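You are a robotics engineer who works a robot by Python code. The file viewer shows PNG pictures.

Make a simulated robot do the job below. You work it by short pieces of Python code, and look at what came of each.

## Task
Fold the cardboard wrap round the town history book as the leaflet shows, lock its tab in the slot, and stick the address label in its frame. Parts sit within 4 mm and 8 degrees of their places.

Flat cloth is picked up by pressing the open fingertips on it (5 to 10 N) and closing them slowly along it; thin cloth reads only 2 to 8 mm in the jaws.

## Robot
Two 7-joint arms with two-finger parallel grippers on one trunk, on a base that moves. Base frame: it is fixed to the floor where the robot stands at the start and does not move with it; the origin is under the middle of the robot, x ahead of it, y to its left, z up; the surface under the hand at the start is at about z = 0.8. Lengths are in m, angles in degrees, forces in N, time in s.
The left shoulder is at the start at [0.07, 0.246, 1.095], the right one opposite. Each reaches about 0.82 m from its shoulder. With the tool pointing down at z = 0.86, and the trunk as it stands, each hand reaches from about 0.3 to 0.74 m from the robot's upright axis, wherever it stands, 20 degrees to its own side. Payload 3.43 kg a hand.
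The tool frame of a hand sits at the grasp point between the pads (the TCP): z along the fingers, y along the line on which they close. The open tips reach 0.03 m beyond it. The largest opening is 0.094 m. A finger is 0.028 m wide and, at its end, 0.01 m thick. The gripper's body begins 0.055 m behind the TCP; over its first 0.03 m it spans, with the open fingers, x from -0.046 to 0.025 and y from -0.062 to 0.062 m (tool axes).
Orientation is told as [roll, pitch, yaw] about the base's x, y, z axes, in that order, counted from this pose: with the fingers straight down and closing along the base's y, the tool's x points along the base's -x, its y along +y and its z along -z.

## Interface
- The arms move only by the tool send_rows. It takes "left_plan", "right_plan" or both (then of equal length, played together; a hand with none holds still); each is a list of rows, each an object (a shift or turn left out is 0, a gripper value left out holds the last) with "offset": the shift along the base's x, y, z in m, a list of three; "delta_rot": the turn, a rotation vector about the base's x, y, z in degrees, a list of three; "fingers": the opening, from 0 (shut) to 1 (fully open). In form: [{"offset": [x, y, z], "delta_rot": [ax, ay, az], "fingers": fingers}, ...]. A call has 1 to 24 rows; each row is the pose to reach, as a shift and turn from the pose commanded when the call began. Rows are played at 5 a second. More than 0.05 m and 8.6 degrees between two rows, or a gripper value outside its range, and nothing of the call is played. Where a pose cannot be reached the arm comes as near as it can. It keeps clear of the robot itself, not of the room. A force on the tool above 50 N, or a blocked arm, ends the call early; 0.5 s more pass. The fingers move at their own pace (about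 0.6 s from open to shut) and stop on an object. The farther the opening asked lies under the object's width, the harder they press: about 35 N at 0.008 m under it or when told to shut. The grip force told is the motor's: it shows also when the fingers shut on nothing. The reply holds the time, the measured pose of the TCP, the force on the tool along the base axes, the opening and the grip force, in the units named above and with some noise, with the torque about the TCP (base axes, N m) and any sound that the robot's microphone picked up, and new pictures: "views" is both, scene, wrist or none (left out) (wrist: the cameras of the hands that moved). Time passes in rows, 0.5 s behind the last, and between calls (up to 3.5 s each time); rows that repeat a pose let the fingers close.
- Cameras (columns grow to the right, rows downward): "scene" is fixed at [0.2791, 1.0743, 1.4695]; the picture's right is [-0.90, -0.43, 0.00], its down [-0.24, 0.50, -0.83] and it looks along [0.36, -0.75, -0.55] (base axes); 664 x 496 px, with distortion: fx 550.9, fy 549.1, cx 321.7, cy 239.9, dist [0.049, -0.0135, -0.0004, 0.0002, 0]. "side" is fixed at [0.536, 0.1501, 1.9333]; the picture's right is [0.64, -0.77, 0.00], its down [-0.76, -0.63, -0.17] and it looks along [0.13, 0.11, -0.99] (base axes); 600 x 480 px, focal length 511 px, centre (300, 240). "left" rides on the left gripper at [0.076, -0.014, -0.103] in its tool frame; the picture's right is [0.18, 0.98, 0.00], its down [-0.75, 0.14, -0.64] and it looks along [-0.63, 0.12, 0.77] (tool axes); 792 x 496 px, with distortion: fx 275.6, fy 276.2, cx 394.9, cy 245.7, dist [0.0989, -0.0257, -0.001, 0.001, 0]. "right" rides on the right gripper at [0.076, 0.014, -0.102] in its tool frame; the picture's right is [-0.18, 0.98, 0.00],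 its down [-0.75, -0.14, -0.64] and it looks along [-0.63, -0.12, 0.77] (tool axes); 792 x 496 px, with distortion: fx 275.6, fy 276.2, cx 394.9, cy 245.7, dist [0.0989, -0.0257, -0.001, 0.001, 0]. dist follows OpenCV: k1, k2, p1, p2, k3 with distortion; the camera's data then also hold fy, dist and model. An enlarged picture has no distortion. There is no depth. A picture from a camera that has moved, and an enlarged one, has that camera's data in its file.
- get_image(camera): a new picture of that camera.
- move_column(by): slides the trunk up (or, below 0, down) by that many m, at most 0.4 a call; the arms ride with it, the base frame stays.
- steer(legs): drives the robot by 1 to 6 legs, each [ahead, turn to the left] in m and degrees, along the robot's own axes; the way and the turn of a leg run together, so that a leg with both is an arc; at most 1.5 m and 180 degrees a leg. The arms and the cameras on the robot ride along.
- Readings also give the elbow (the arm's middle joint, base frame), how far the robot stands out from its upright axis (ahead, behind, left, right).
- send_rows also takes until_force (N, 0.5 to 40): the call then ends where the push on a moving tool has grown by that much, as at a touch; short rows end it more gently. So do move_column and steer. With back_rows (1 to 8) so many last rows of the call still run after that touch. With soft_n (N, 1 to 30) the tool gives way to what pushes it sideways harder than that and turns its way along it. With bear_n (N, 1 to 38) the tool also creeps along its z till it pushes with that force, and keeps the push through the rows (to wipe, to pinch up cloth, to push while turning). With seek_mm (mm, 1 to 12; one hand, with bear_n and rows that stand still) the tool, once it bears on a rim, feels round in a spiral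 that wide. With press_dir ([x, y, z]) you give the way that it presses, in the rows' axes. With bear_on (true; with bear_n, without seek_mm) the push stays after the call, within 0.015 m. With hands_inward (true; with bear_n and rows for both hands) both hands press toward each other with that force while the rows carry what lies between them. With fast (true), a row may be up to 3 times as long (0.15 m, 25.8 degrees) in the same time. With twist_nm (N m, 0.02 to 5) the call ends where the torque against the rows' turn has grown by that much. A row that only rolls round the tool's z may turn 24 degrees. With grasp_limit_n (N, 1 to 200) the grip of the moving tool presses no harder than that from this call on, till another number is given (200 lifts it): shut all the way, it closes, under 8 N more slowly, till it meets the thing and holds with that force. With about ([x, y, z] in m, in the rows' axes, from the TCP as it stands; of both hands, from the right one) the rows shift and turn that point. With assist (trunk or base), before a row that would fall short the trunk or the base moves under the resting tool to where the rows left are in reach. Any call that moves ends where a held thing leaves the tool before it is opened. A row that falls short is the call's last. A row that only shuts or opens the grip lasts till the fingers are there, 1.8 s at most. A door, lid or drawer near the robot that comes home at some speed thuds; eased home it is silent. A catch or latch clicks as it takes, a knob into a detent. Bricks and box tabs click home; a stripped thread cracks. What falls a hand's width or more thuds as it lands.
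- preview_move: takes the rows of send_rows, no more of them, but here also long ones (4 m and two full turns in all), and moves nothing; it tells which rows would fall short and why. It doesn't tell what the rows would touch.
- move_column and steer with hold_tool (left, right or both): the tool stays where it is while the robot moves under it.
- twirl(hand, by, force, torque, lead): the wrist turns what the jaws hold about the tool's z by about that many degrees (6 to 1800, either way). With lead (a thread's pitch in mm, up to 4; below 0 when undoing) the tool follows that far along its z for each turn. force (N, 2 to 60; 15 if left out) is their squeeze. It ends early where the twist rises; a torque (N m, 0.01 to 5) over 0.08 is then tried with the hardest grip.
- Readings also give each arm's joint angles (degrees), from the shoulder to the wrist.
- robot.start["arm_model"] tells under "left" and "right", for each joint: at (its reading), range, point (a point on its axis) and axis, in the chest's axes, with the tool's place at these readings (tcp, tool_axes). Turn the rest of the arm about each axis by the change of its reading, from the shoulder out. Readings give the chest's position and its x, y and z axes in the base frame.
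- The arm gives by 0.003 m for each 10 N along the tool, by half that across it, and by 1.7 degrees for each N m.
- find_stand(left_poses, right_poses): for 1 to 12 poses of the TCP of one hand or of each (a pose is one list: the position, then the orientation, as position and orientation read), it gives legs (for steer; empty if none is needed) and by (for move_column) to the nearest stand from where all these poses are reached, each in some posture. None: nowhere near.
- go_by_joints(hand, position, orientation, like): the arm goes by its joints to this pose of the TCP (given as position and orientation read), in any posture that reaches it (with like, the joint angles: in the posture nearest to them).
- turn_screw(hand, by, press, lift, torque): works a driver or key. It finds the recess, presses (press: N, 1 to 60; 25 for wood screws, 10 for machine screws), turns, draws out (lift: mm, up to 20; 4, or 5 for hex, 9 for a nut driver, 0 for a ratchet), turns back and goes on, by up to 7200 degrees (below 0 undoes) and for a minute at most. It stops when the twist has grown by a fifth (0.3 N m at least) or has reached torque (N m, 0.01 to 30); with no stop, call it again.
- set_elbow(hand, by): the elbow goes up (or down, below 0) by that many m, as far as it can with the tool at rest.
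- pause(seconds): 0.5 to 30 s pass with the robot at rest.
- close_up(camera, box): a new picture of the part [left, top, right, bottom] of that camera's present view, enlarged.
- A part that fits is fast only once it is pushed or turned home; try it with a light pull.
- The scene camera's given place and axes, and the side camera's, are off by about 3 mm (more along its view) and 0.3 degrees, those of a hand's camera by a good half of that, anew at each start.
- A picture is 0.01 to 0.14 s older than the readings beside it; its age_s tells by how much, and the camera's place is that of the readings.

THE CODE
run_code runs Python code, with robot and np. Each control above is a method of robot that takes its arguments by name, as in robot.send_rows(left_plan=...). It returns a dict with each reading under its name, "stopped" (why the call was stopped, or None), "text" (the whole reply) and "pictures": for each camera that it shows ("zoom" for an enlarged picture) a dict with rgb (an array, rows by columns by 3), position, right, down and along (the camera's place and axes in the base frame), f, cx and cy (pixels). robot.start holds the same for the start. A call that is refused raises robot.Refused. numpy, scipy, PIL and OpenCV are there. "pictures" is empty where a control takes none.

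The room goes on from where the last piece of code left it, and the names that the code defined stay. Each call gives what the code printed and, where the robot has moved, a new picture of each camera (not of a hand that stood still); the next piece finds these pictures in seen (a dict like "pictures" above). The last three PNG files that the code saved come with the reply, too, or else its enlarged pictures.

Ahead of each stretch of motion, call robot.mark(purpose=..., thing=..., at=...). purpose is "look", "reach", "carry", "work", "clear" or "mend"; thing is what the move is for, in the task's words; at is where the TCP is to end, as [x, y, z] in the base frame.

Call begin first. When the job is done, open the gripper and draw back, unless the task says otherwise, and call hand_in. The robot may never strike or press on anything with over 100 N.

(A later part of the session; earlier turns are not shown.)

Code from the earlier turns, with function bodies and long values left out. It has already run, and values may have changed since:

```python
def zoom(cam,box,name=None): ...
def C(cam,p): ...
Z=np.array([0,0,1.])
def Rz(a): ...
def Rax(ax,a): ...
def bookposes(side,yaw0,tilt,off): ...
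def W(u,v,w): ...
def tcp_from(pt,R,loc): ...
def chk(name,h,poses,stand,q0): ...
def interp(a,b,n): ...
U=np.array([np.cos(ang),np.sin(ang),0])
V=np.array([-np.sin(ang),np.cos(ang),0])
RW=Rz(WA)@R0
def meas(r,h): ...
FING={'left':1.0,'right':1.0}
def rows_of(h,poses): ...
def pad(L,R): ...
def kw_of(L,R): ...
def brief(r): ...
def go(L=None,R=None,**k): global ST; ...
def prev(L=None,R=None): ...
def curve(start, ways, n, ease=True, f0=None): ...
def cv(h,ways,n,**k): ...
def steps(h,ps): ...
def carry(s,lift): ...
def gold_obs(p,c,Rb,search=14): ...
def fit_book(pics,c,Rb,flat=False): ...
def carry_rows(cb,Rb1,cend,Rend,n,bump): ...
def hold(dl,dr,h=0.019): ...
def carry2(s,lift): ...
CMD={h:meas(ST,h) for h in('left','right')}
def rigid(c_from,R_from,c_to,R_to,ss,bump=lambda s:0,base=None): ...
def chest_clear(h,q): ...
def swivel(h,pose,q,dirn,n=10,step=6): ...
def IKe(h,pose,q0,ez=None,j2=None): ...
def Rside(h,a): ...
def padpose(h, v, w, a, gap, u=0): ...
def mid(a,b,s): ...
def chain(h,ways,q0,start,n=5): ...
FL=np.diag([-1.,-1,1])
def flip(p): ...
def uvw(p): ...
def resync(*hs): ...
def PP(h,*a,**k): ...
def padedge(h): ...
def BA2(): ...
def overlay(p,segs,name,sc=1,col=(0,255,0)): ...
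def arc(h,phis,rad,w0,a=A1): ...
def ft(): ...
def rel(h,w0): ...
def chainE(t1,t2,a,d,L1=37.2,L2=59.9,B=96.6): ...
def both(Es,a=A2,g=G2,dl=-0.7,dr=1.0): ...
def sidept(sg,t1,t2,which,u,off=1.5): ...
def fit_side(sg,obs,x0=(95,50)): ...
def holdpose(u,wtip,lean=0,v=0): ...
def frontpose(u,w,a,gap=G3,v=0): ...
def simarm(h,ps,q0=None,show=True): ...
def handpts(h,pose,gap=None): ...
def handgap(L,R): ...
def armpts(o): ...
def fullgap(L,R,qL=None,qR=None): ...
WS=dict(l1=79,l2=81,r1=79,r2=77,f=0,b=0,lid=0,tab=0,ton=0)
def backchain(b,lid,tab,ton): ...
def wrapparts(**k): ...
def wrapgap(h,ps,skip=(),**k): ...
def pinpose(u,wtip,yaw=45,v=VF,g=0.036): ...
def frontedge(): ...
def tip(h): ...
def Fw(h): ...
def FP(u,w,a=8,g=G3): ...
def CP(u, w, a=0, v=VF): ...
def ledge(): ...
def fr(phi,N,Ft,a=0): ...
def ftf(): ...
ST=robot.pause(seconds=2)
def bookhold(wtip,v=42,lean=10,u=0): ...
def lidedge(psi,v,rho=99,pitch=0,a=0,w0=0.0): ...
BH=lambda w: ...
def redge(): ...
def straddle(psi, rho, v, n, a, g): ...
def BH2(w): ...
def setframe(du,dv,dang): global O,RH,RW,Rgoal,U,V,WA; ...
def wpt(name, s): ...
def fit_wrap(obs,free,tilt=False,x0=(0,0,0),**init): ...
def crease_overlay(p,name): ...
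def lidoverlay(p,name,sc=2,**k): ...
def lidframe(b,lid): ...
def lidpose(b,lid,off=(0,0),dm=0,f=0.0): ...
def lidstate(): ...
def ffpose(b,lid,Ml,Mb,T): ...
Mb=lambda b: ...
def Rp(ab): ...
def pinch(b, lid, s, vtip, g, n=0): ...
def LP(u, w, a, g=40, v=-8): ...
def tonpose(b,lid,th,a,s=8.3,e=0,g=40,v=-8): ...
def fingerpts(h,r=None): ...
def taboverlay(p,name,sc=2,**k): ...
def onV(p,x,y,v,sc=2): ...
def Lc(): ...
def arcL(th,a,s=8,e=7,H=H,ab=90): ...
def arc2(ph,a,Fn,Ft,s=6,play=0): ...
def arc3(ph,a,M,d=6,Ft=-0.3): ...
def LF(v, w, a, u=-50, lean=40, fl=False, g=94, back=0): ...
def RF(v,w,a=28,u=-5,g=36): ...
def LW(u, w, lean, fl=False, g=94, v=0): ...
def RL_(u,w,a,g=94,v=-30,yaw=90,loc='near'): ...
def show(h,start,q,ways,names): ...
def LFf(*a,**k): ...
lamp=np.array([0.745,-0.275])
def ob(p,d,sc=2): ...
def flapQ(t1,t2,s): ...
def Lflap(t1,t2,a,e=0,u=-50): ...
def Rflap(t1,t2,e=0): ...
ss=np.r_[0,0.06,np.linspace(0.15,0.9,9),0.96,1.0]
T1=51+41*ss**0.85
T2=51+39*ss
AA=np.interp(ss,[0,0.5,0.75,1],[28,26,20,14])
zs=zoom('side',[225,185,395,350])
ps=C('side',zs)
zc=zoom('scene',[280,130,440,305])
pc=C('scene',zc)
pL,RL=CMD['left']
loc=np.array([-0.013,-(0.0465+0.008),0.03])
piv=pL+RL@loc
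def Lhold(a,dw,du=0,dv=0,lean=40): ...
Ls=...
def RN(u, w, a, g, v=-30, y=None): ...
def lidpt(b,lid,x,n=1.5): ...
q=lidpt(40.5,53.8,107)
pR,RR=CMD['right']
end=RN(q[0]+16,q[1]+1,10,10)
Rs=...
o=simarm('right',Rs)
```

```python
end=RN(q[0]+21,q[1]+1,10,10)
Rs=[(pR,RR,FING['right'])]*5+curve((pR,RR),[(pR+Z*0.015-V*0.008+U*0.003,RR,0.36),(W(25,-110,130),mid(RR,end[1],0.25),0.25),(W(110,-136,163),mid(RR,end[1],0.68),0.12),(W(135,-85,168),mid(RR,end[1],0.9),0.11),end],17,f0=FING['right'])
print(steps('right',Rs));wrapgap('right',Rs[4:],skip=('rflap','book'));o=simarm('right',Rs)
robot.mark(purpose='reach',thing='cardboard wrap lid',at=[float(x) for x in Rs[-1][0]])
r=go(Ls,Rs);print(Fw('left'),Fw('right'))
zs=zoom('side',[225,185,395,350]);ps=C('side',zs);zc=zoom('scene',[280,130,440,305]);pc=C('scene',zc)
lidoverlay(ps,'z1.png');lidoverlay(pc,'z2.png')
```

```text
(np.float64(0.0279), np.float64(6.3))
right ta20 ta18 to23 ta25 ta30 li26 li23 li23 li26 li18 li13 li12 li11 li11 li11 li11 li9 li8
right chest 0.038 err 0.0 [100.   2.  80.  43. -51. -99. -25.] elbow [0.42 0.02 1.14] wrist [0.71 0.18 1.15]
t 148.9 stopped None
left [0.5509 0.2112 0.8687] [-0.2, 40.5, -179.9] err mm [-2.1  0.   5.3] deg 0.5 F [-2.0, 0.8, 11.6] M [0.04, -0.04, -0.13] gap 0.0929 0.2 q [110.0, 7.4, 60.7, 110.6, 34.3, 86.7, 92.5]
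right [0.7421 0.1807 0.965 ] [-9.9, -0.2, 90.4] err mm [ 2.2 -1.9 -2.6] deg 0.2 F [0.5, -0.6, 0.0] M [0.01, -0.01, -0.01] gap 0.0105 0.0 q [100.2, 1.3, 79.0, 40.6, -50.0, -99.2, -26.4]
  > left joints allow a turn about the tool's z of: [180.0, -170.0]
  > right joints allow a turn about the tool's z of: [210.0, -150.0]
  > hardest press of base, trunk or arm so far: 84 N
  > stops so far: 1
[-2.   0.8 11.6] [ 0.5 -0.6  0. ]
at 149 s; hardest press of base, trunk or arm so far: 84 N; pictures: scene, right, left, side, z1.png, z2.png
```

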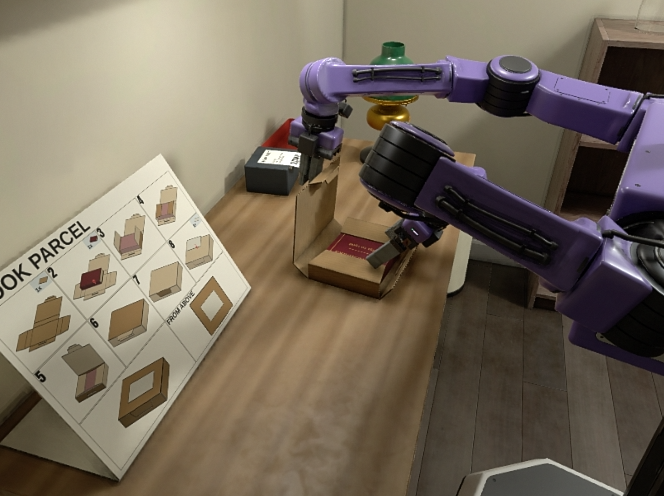

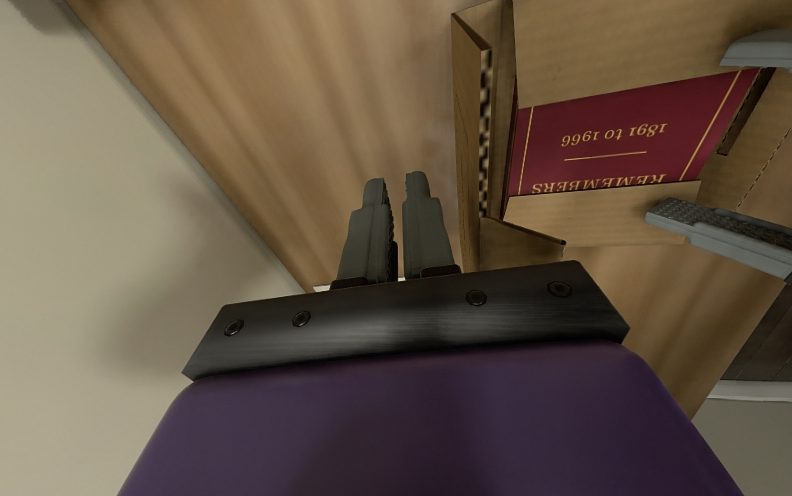

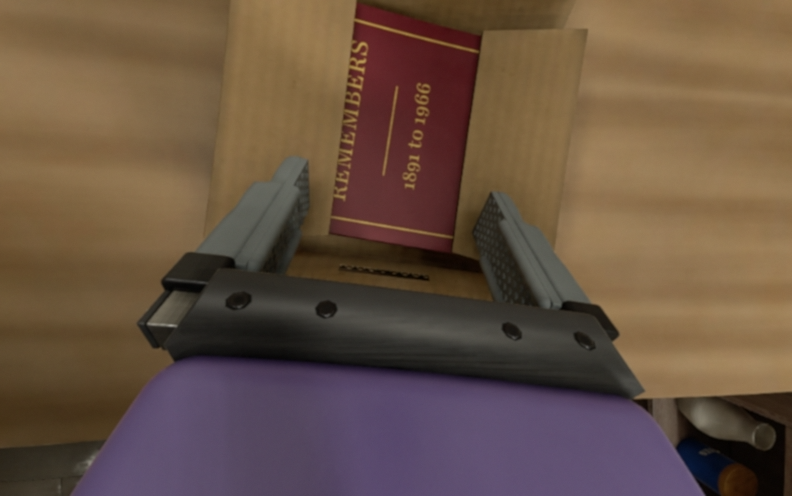

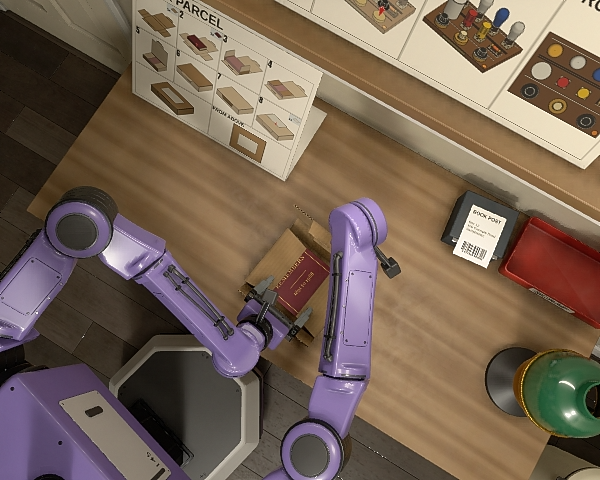

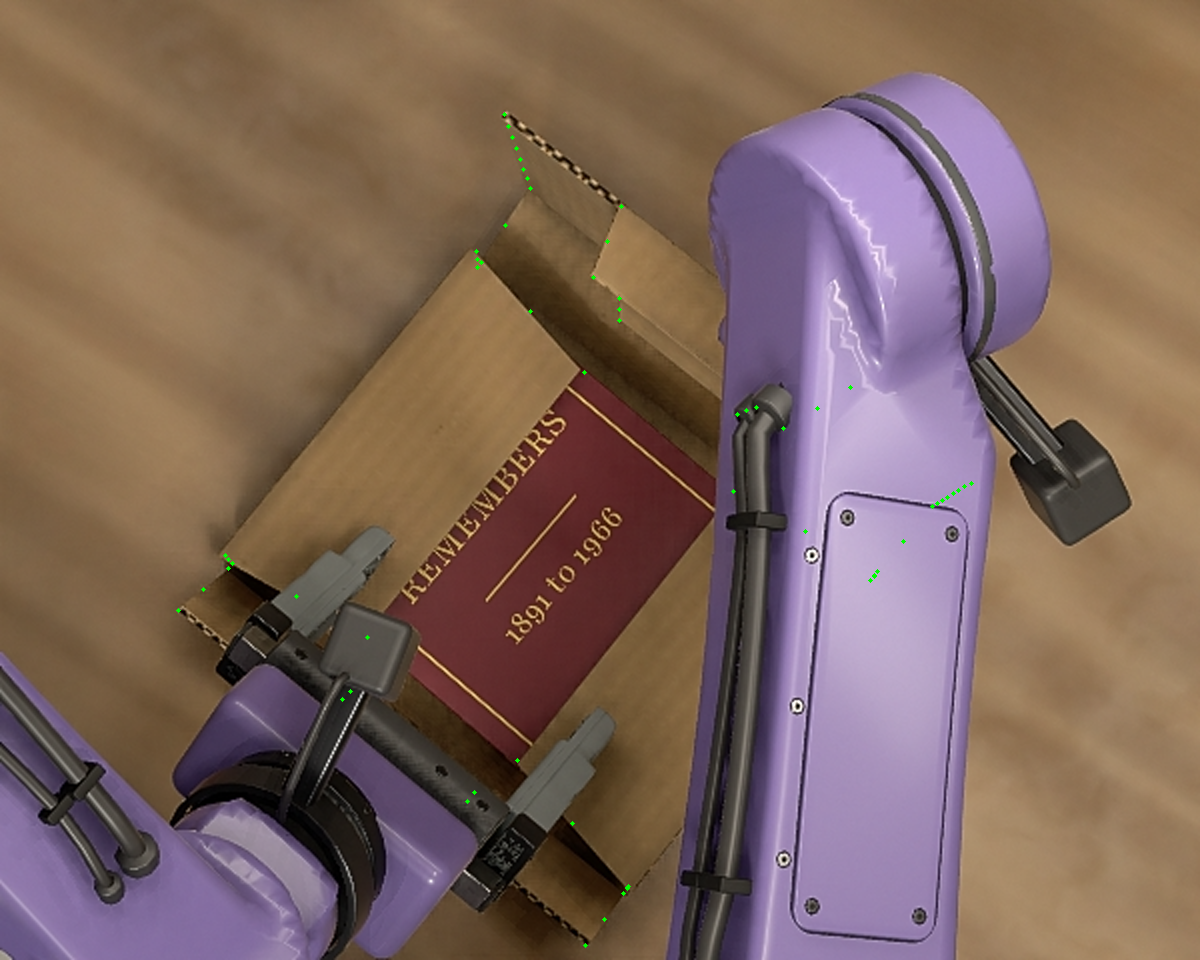

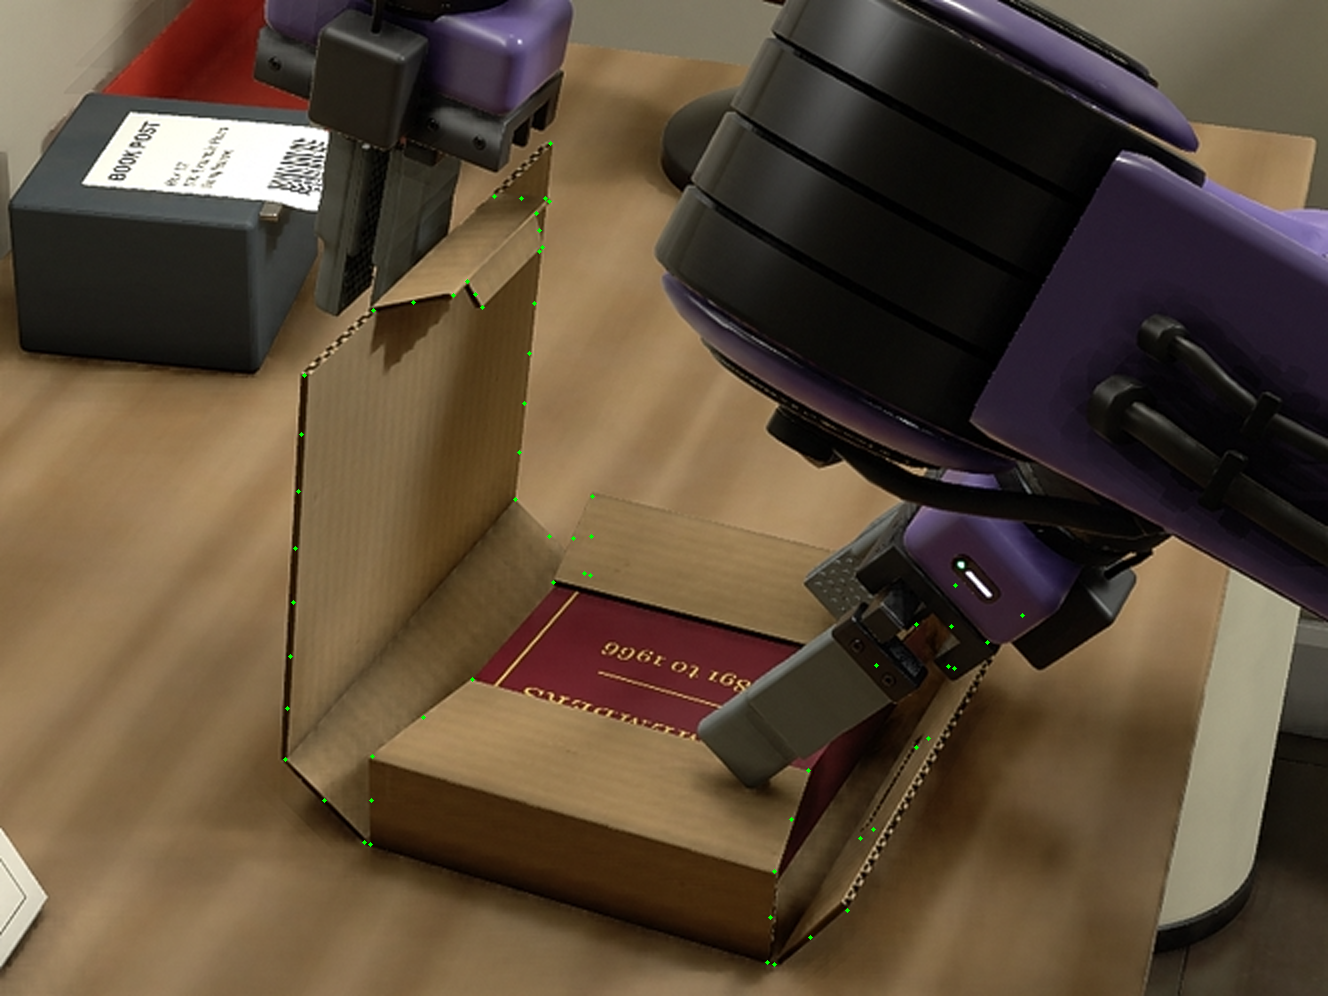

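```python
bn=lambda ab:40.5+0.40*(ab-94.3)
Lm=meas(ST,'left')+(1.0,)
for ab in(130,135,140,145,150,155):
    print(ab,round(bn(ab),1),np.round(backchain(bn(ab),ab-bn(ab),69.4,85)[2:],0).tolist(),end=' ');wrapgap('left',[Lm]+[(Lm[0]+(Z*w+U*u)/1000,Lm[1],1.0) for u,w in((0,10),(0,20),(-5,28),(-15,32),(-30,34),(-45,30))],skip=('lflap','rflap','lwall','rwall','book','front'),b=bn(ab),lid=ab-bn(ab))
def Rclose(ab,a,g,x=107,b=None,e=1.2):
    b=bn(ab) if b is None else b;q=lidpt(b,ab-b,x,1.5-e);s=np.clip((ab-94)/50,0,1)
    return RN(q[0]-(2.2-1.4*s),q[1]+(2.6-1.4*s),a,g)
def delayf(ps,f0):
    fs=[f0]+[p[2] for p in ps];return [(p[0],p[1],fs[i]) for i,p in enumerate(ps)]+[ps[-1]]
sq=[(94.3,10,10,-8),(94.3,9,10,-2),(98,7,14,0),(104,5,24,0.5),(111,3,38,1),(118,1,53,1.5),(125,-1,68,2),(131,-3,82,2),(137,-5,93,2),(141,-6.5,93,2),(143,-7,93,2)]
Rs=[Rclose(ab,a,g,e=e) for ab,a,g,e in sq];Rs=delayf(Rs,FING['right'])[:-1]
print(steps('right',Rs),[round(p[2],2) for p in Rs]);fullgap([Lm],Rs);prev(R=Rs)
o=simarm('right',Rs);print([int(x[0][3]) for x in o])
```

```text
130 54.8 [[-1.0, 154.0], [-26.0, 145.0], [-23.0, 134.0]] left to50 ta48 to45 ta43 to48 to58 to72
135 56.8 [[-12.0, 146.0], [-36.0, 135.0], [-32.0, 124.0]] left ta37 ta37 ta30 ta29 ta34 ta44 ta58
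140 58.8 [[-22.0, 136.0], [-45.0, 123.0], [-41.0, 113.0]] left ta27 ta23 ta17 ta15 ta20 ta30 ta44
145 60.8 [[-32.0, 126.0], [-54.0, 111.0], [-48.0, 102.0]] left ta16 ta10 ta7 ta7 ta9 ta17 ta31
150 62.8 [[-41.0, 115.0], [-61.0, 99.0], [-54.0, 89.0]] left ta7 ta4 ta2 ta2 ta3 ta7 ta18
155 64.8 [[-48.0, 104.0], [-67.0, 86.0], [-60.0, 77.0]] left ta2 ta1 li2 li1 ta3 ta4 ta8
(np.float64(0.0154), np.float64(2.0)) [np.float64(0.11), 0.11, 0.11, 0.15, 0.26, 0.41, 0.57, 0.73, 0.88, 1.0, 1.0]
left chest 0.045 err 0.0 [110.   7.  60. 111.  34.  87.  93.] elbow [0.45 0.5  1.18] wrist [0.43 0.21 1.01]
right chest 0.041 err 0.0002 [  97.    4.   77.   47.  -36. -112.  -17.] elbow [0.42 0.01 1.13] wrist [0.7  0.18 1.11]
gap [90, 85, 81, 77, 72, 68, 66, 66, 66, 61, 58]
every row is in reach
right chest 0.041 err 0.0002 [  97.    4.   77.   47.  -36. -112.  -17.] elbow [0.42 0.01 1.13] wrist [0.7  0.18 1.11]
[51, 52, 52, 52, 51, 51, 50, 48, 46, 46, 47]
at 149 s; hardest press of base, trunk or arm so far: 84 N; pictures: scene, side
```

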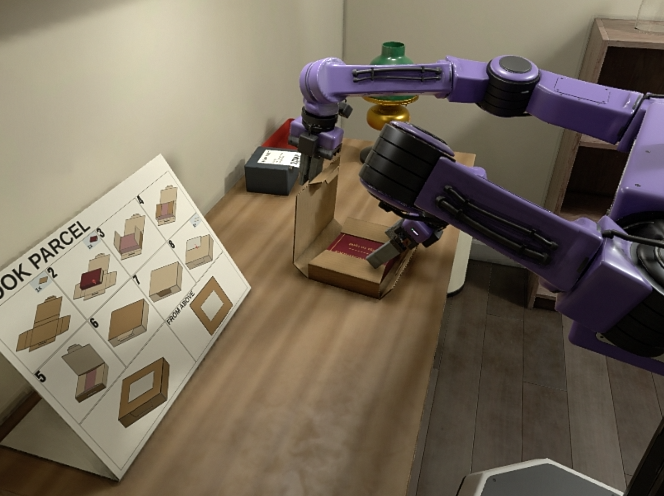

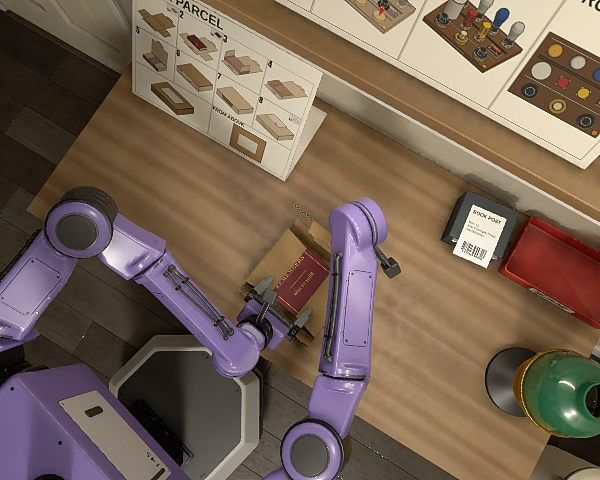

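```python
robot.mark(purpose='work',thing='cardboard wrap lid',at=[float(x) for x in Rs[-1][0]])
r=go(R=Rs);print(Fw('left'),Fw('right'))
WS.update(b=bn(143),lid=143-bn(143))
zs=zoom('side',[225,185,395,350]);ps=C('side',zs);zc=zoom('scene',[280,170,420,305]);pc=C('scene',zc)
lidoverlay(ps,'z1.png');taboverlay(pc,'z2.png')
print([[uvw(q).tolist() for q in f] for f in fingerpts('right')])
```

```text
t 151.4 stopped None
left [0.5511 0.2111 0.8687] [0.0, 40.5, -179.9] err mm [-1.9 -0.1  5.3] deg 0.6 F [-2.1, 0.9, 12.0] M [-0.02, -0.1, -0.09] gap 0.0929 0.0 q [109.6, 7.2, 60.5, 110.4, 33.9, 86.6, 92.9]
right [0.678  0.1813 0.9239] [6.6, -0.3, 90.5] err mm [-0.5 -1.  -0.5] deg 0.5 F [0.1, -0.2, 0.9] M [-0.01, 0.0, 0.04] gap 0.094 0.0 q [96.7, 4.2, 78.1, 46.9, -36.7, -111.9, -17.5]
  > right joints allow a turn about the tool's z of: [210.0, -170.0]
  > hardest press of base, trunk or arm so far: 84 N
  > stops so far: 1
[-2.1  0.9 12. ] [ 0.1 -0.2  0.9]
[[[19.0, -17.0, 99.6], [9.0, -17.0, 100.7], [19.0, -45.0, 99.4], [9.1, -45.0, 100.6]], [[112.3, -16.6, 88.8], [122.3, -16.6, 87.6], [112.4, -44.6, 88.6], [122.3, -44.6, 87.5]]]
at 151 s; hardest press of base, trunk or arm so far: 84 N; pictures: scene, right, side, z1.png, z2.png
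```

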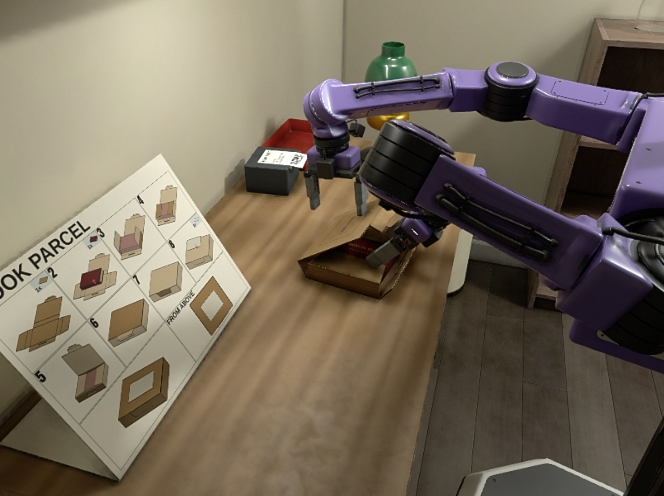

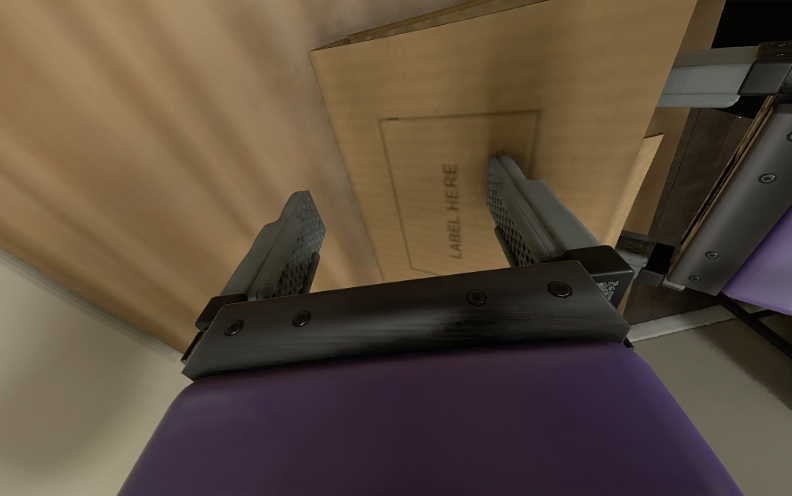

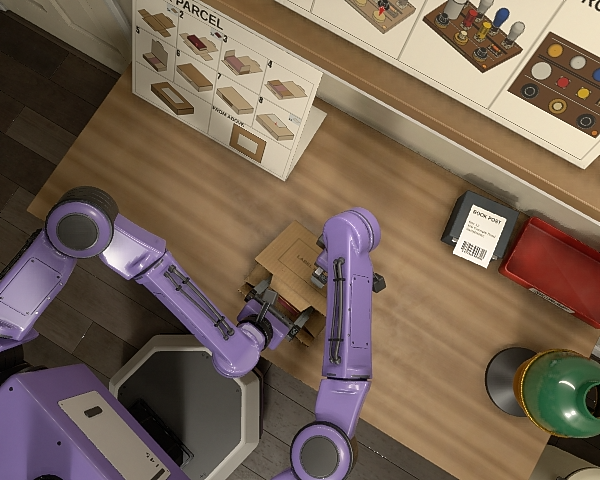

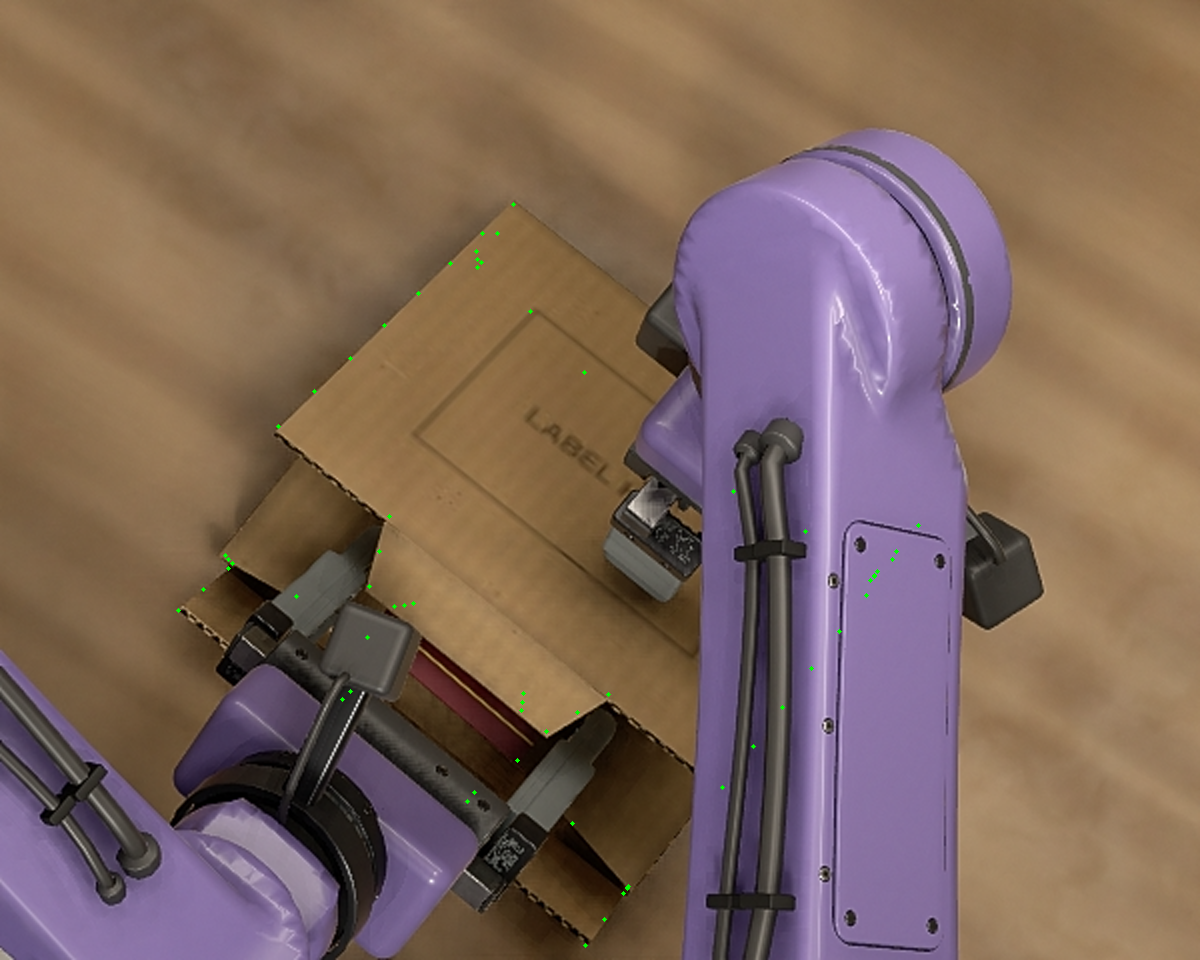

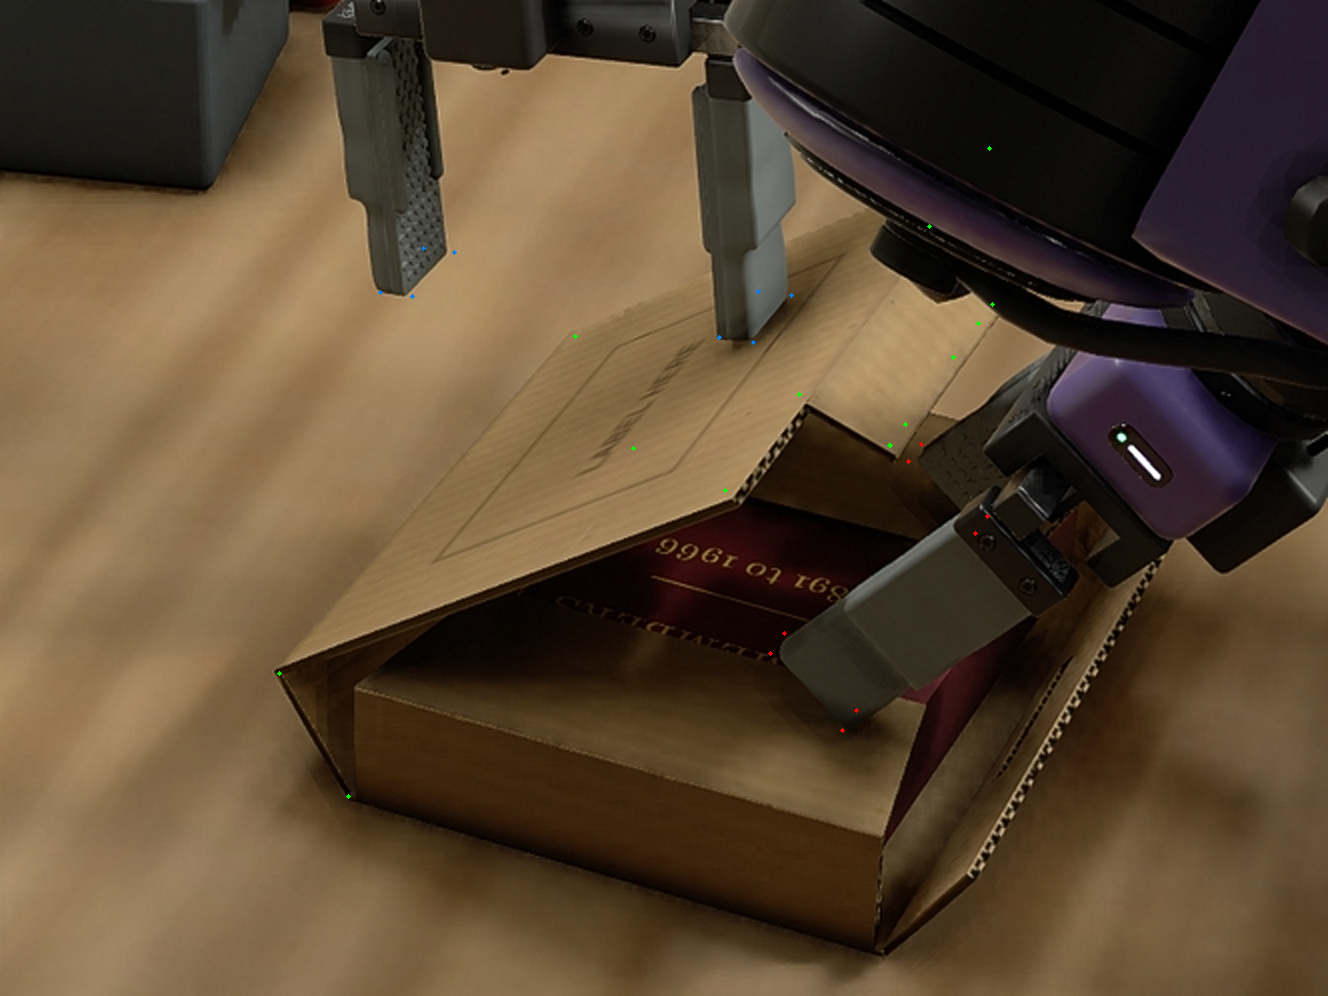

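```python
def LN(u,w,lean):
    R_=Rax(V,-lean)@RW@FL;return (tcp_from(W(u,0,w),R_,[-0.013,0,0.03]),R_,1.0)
def LWf(u,w,lean,g=94,v=0): return LW(u,w,lean,True,g,v)
print(uvw(CMD['left'][0]+CMD['left'][1]@np.array([-0.013,0,0.03])))
Ls=[LN(u,w,l) for u,w,l in((-47,37,40),(-47.5,45,40),(-49,53,41),(-55,59,42),(-72,62,42),(-95,59,41),(-118,47,39),(-131,31,36))]+[LWf(-111,29,33),LWf(-106,22.5,32),LWf(-101,20.5,32)]
def Rc2(ab,a,g,x=108.3,b=None,e=2.3):
    b=bn(ab)-0.6 if b is None else b;q=lidpt(b,ab-b,x,1.5-e);return RN(q[0]+0.4,q[1]+0.5,a,g)
pR,RR=CMD['right']
Rs=[(pR,RR,1.0)]*5+[Rc2(146.5,-8,94),Rc2(150,-10,93),Rc2(153.5,-12,92),Rc2(157,-13.5,91),Rc2(159.5,-14.5,91),Rc2(161,-15,91)]
Rs=[(p[0],p[1],f) for p,f in zip(Rs,[1,1,1,1,1,1,1,1,0.965,0.965,0.965])]
print(uvw(pR),uvw(Rc2(144.5,-7,94)[0]),steps('left',Ls),steps('right',Rs))
abs_=[144.5]*5+[146.5,150,153.5,157,159.5,161]
for p,ab in zip(Ls,abs_): wrapgap('left',[p],b=bn(ab),lid=ab-bn(ab),l1=82,l2=79,r1=82,r2=79)
print([round(handpts('left',p)[:,2].min()-0.8,4) for p in Ls]);fullgap(Ls,Rs);prev(Ls,Rs)
```

```text
[-46.4  -0.3  32. ]
[ 69.7 -30.  124.4] [ 68.5 -30.  121.9] (np.float64(0.0248), np.float64(3.0)) (np.float64(0.0083), np.float64(2.0))
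left lf0
left rf0
left rf0
left rf0
left lf8
left lf20
left fr21
left fr15
left fr10
left fr9
left fr6
[np.float64(0.0364), np.float64(0.0444), np.float64(0.0523), np.float64(0.0583), np.float64(0.0613), np.float64(0.0583), np.float64(0.0464), np.float64(0.0304), np.float64(0.0138), np.float64(0.0077), np.float64(0.0057)]
left chest 0.04 err 0.0002 [106.   6.  62. 117.  37.  89.  97.] elbow [0.45 0.49 1.17] wrist [0.38 0.21 1.  ]
right chest 0.038 err 0.0002 [  93.    2.   77.   42.  -30. -118.  -16.] elbow [0.42 0.02 1.1 ] wrist [0.71 0.18 1.07]
gap [57, 53, 49, 50, 65, 82, 100, 101, 97, 92, 89]
every row is in reach
at 151 s; hardest press of base, trunk or arm so far: 84 N; pictures: scene, side
```

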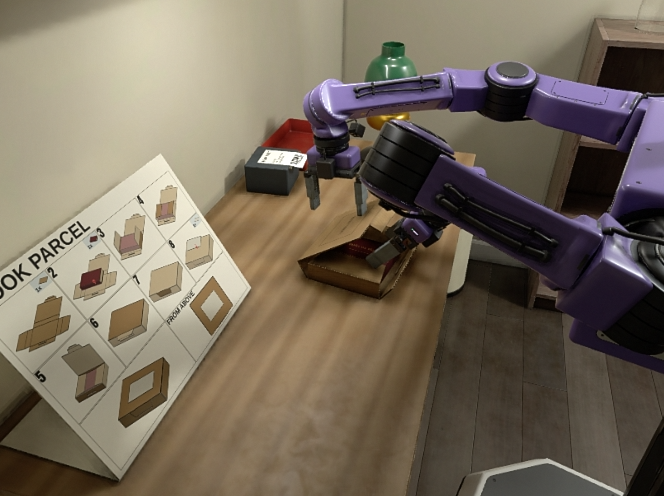

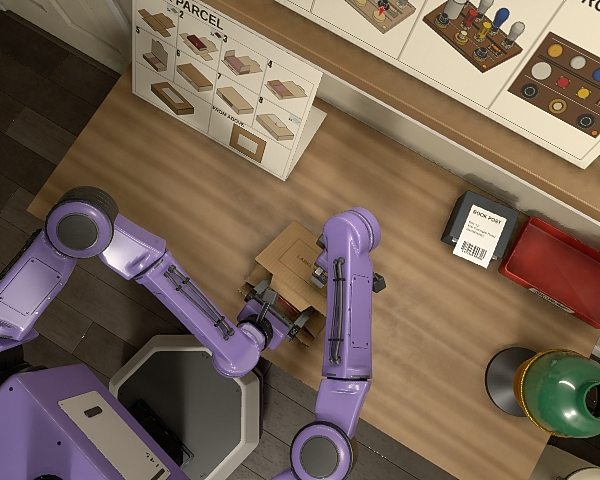

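```python
Ls=[LN(u,w,l) for u,w,l in((-47,37,40),(-47.5,45,40),(-49,54,41),(-55,62,42),(-72,65,42),(-95,60,41),(-118,47,39),(-131,31,36))]+[LWf(-111,29,33),LWf(-106,22.5,32),LWf(-101,20.5,32)]
Rs=[(pR,RR,1.0)]*5+[Rc2(ab,a,g,e=0.8) for ab,a,g in((146.5,-8,94),(150,-10,93),(153.5,-12,92),(157,-13.5,91),(159.5,-14.5,91),(161,-15,91))]
Rs=[(p[0],p[1],f) for p,f in zip(Rs,[1,1,1,1,1,1,1,1,0.965,0.965,0.965])]
wrapgap('left',Ls[:6],skip=('lflap','rflap','lwall','rwall','book'),b=60,lid=84.5)
robot.mark(purpose='reach',thing='cardboard wrap front wall',at=[float(x) for x in Ls[-1][0]])
r=go(Ls,Rs);print(Fw('left'),Fw('right'))
WS.update(b=bn(161),lid=161-bn(161),l1=86,l2=84,r1=86,r2=84)
zs=zoom('side',[225,185,395,350]);ps=C('side',zs);zc=zoom('scene',[285,195,415,305]);pc=C('scene',zc)
lidoverlay(ps,'z1.png');taboverlay(pc,'z2.png')
print([[uvw(q).tolist() for q in f] for f in fingerpts('right')]);print([[uvw(q).tolist() for q in f] for f in fingerpts('left')])
```

```text
left ta16 ta12 ta9 ta10 ta18 fr25
t 154.1 stopped None
left [0.4792 0.2103 0.8403] [-0.1, 32.2, -179.8] err mm [-0.7 -0.8  1.8] deg 0.2 F [-0.4, -0.5, 0.2] M [0.01, -0.05, -0.03] gap 0.0929 0.0 q [106.0, 6.1, 62.7, 116.6, 36.7, 89.8, 96.3]
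right [0.6625 0.1813 0.8867] [15.1, -0.4, 90.1] err mm [ 1.7 -0.8 -2.7] deg 0.5 F [1.9, -0.1, 1.8] M [-0.02, 0.07, 0.01] gap 0.0903 0.0 q [92.8, 1.5, 76.4, 41.3, -29.7, -117.6, -17.0]
  > left joints allow a turn about the tool's z of: [200.0, -170.0]
  > right joints allow a turn about the tool's z of: [210.0, -170.0]
  > hardest press of base, trunk or arm so far: 84 N
  > stops so far: 1
[-0.4 -0.5  0.2] [ 1.9 -0.1  1.8]
[[[2.3, -16.5, 69.6], [-7.4, -16.5, 72.2], [2.2, -44.5, 69.4], [-7.5, -44.5, 72.0]], [[89.5, -16.7, 46.1], [99.1, -16.7, 43.5], [89.3, -44.7, 45.9], [99.0, -44.7, 43.3]]]
[[[-125.4, -47.2, 7.4], [-125.4, -57.2, 7.4], [-101.7, -47.2, 22.3], [-101.8, -57.2, 22.3]], [[-125.3, 45.7, 7.5], [-125.3, 55.7, 7.5], [-101.6, 45.7, 22.4], [-101.6, 55.7, 22.5]]]
at 154 s; hardest press of base, trunk or arm so far: 84 N; pictures: scene, right, left, side, z1.png, z2.png
```

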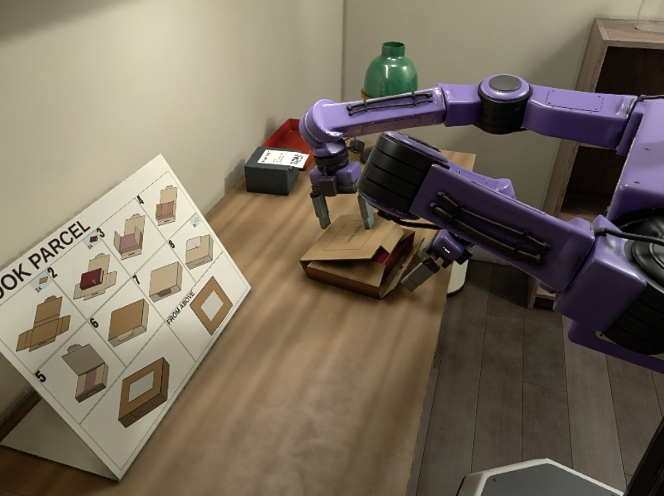

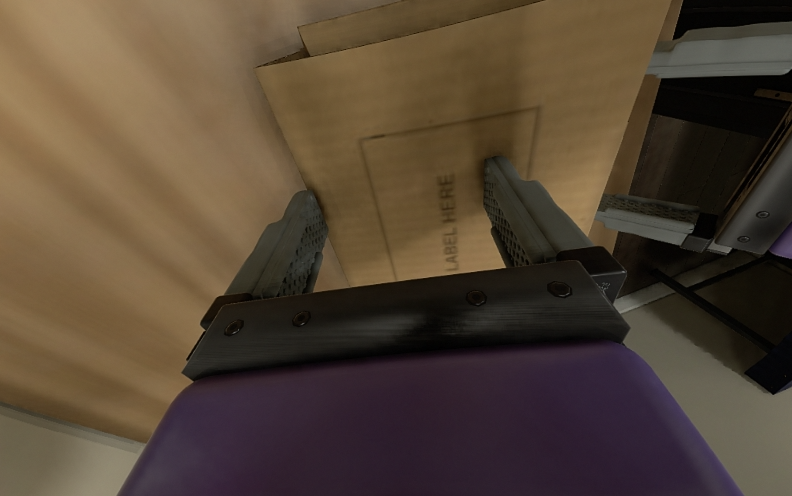

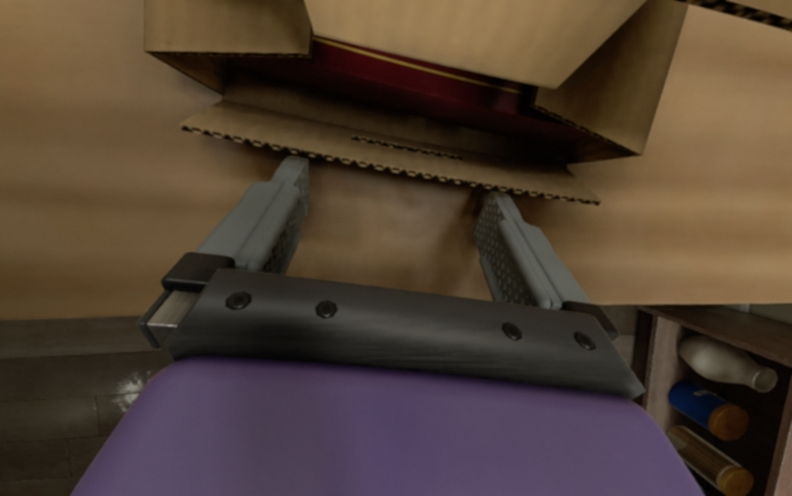

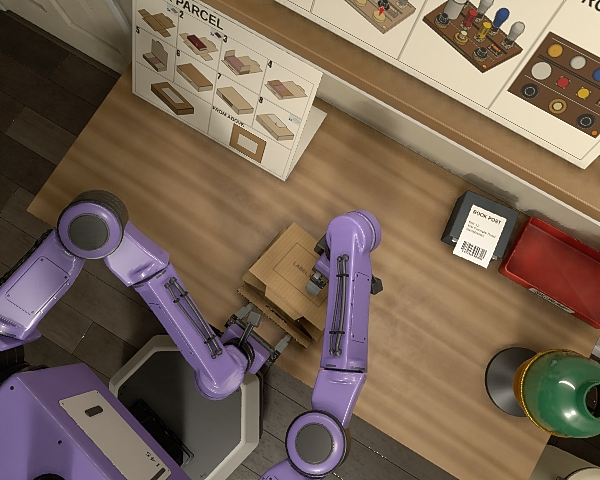

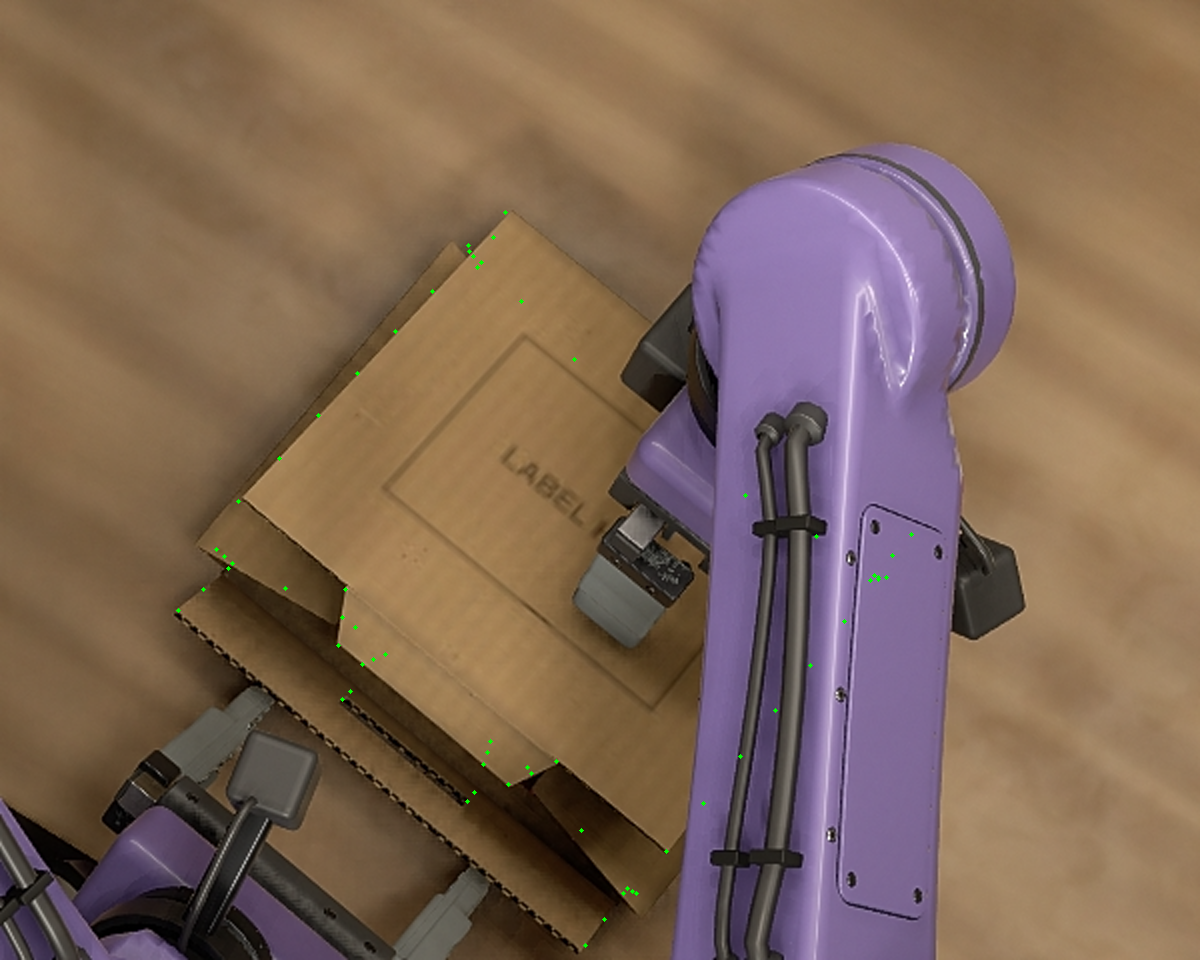

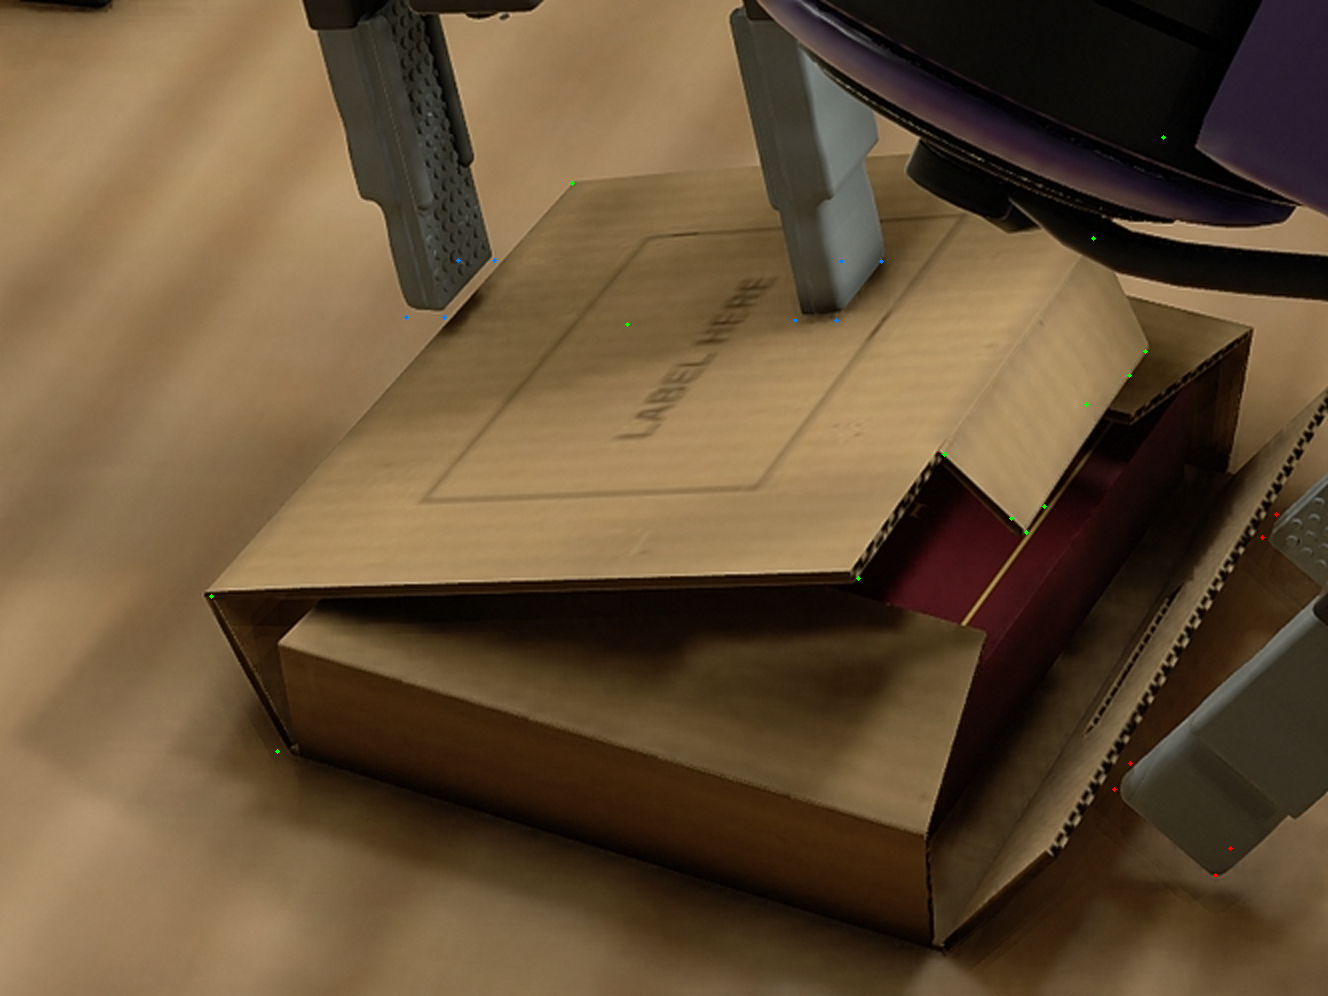

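```python
obs=ob(pc,dict(b_hinge_L=(209,595),b_end_L=(855,576),b_tab0_L=(943,453),b_tab_L=(1026,531),b_root_L=(293,750),b_hinge_R=(573,184),l_mid_B=(281,647),l_mid_F=(926,835),l_tip_F=(985,634),f_root_L=(943,948),f_top_L=(1055,850),r_mid_F=(1250,331),r_tip_F=(1128,418),b_tab_R=(1147,350)))
obs+=ob(ps,dict(b_hinge_L=(511,212),b_end_L=(243,499),b_end_R=(668,851),l_mid_B=(455,244),l_mid_F=(201,547),r_mid_F=(634,910),f_top_L=(176,613),f_top_R=(580,951),b_tab0_L=(347,589),b_tab0_R=(557,761),b_tab_L=(338,645),b_tab_R=(511,785)))
x,s=fit_wrap(obs,['b','lid','tab','l1','l2','r1','r2','f'])
setframe(x[0],x[1],x[2]);WS.update({k:float(v) for k,v in s.items()})
print(backchain(WS['b'],WS['lid'],WS['tab'],85).round(1).tolist())
print([[uvw(q).tolist() for q in f] for f in fingerpts('right')])
for n,(x_,y_,v) in dict(farpad=(441,309,-16.5),farback=(408,305,-16.5),farpadR=(492,252,-44.5),nearpad=(801,312,-16.5),nearback=(838,312,-16.5)).items(): print(n,onV(pc,x_,y_,v))
zr=zoom('right',[240,130,400,260],'z1.png');lidoverlay(pc,'z2.png')
```

```text
du,dv,yaw,roll,pitch,dz [-4.1 -1.2 -0.4  0.  -0.   0. ] {'b': 60.5, 'lid': 100.0, 'tab': 68.4, 'l1': 75.2, 'l2': 96.9, 'r1': 80.1, 'r2': 91.7, 'f': 56.7} res [ 1  2 -1  0 -1  0  0  0  1  0  2  1  2 -1  0 -1  0  0  1  0 -2  2 -2  1
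 -1  0  0  0  0  1  0  0  0  1 -1  0 -1 -1  2  1  0  0  1  1  1  0  1  0
  1  0 -1  0]
[[76.4, 1.5], [96.2, 36.5], [-51.1, 88.8], [-68.3, 69.1], [-60.5, 60.9]]
[[[6.5, -15.3, 69.6], [-3.2, -15.3, 72.2], [6.6, -43.3, 69.4], [-3.1, -43.3, 72.0]], [[93.7, -14.8, 46.1], [103.3, -14.8, 43.5], [93.7, -42.8, 45.9], [103.4, -42.8, 43.3]]]
farpad [ 95.2 -16.5  46.9]
farback [103.7 -16.5  45.6]
farpadR [ 95.2 -44.5  46.9]
nearpad [  5.6 -16.5  71.2]
nearback [ -3.2 -16.5  73.7]
at 154 s; hardest press of base, trunk or arm so far: 84 N; pictures: z1.png, z2.png
```

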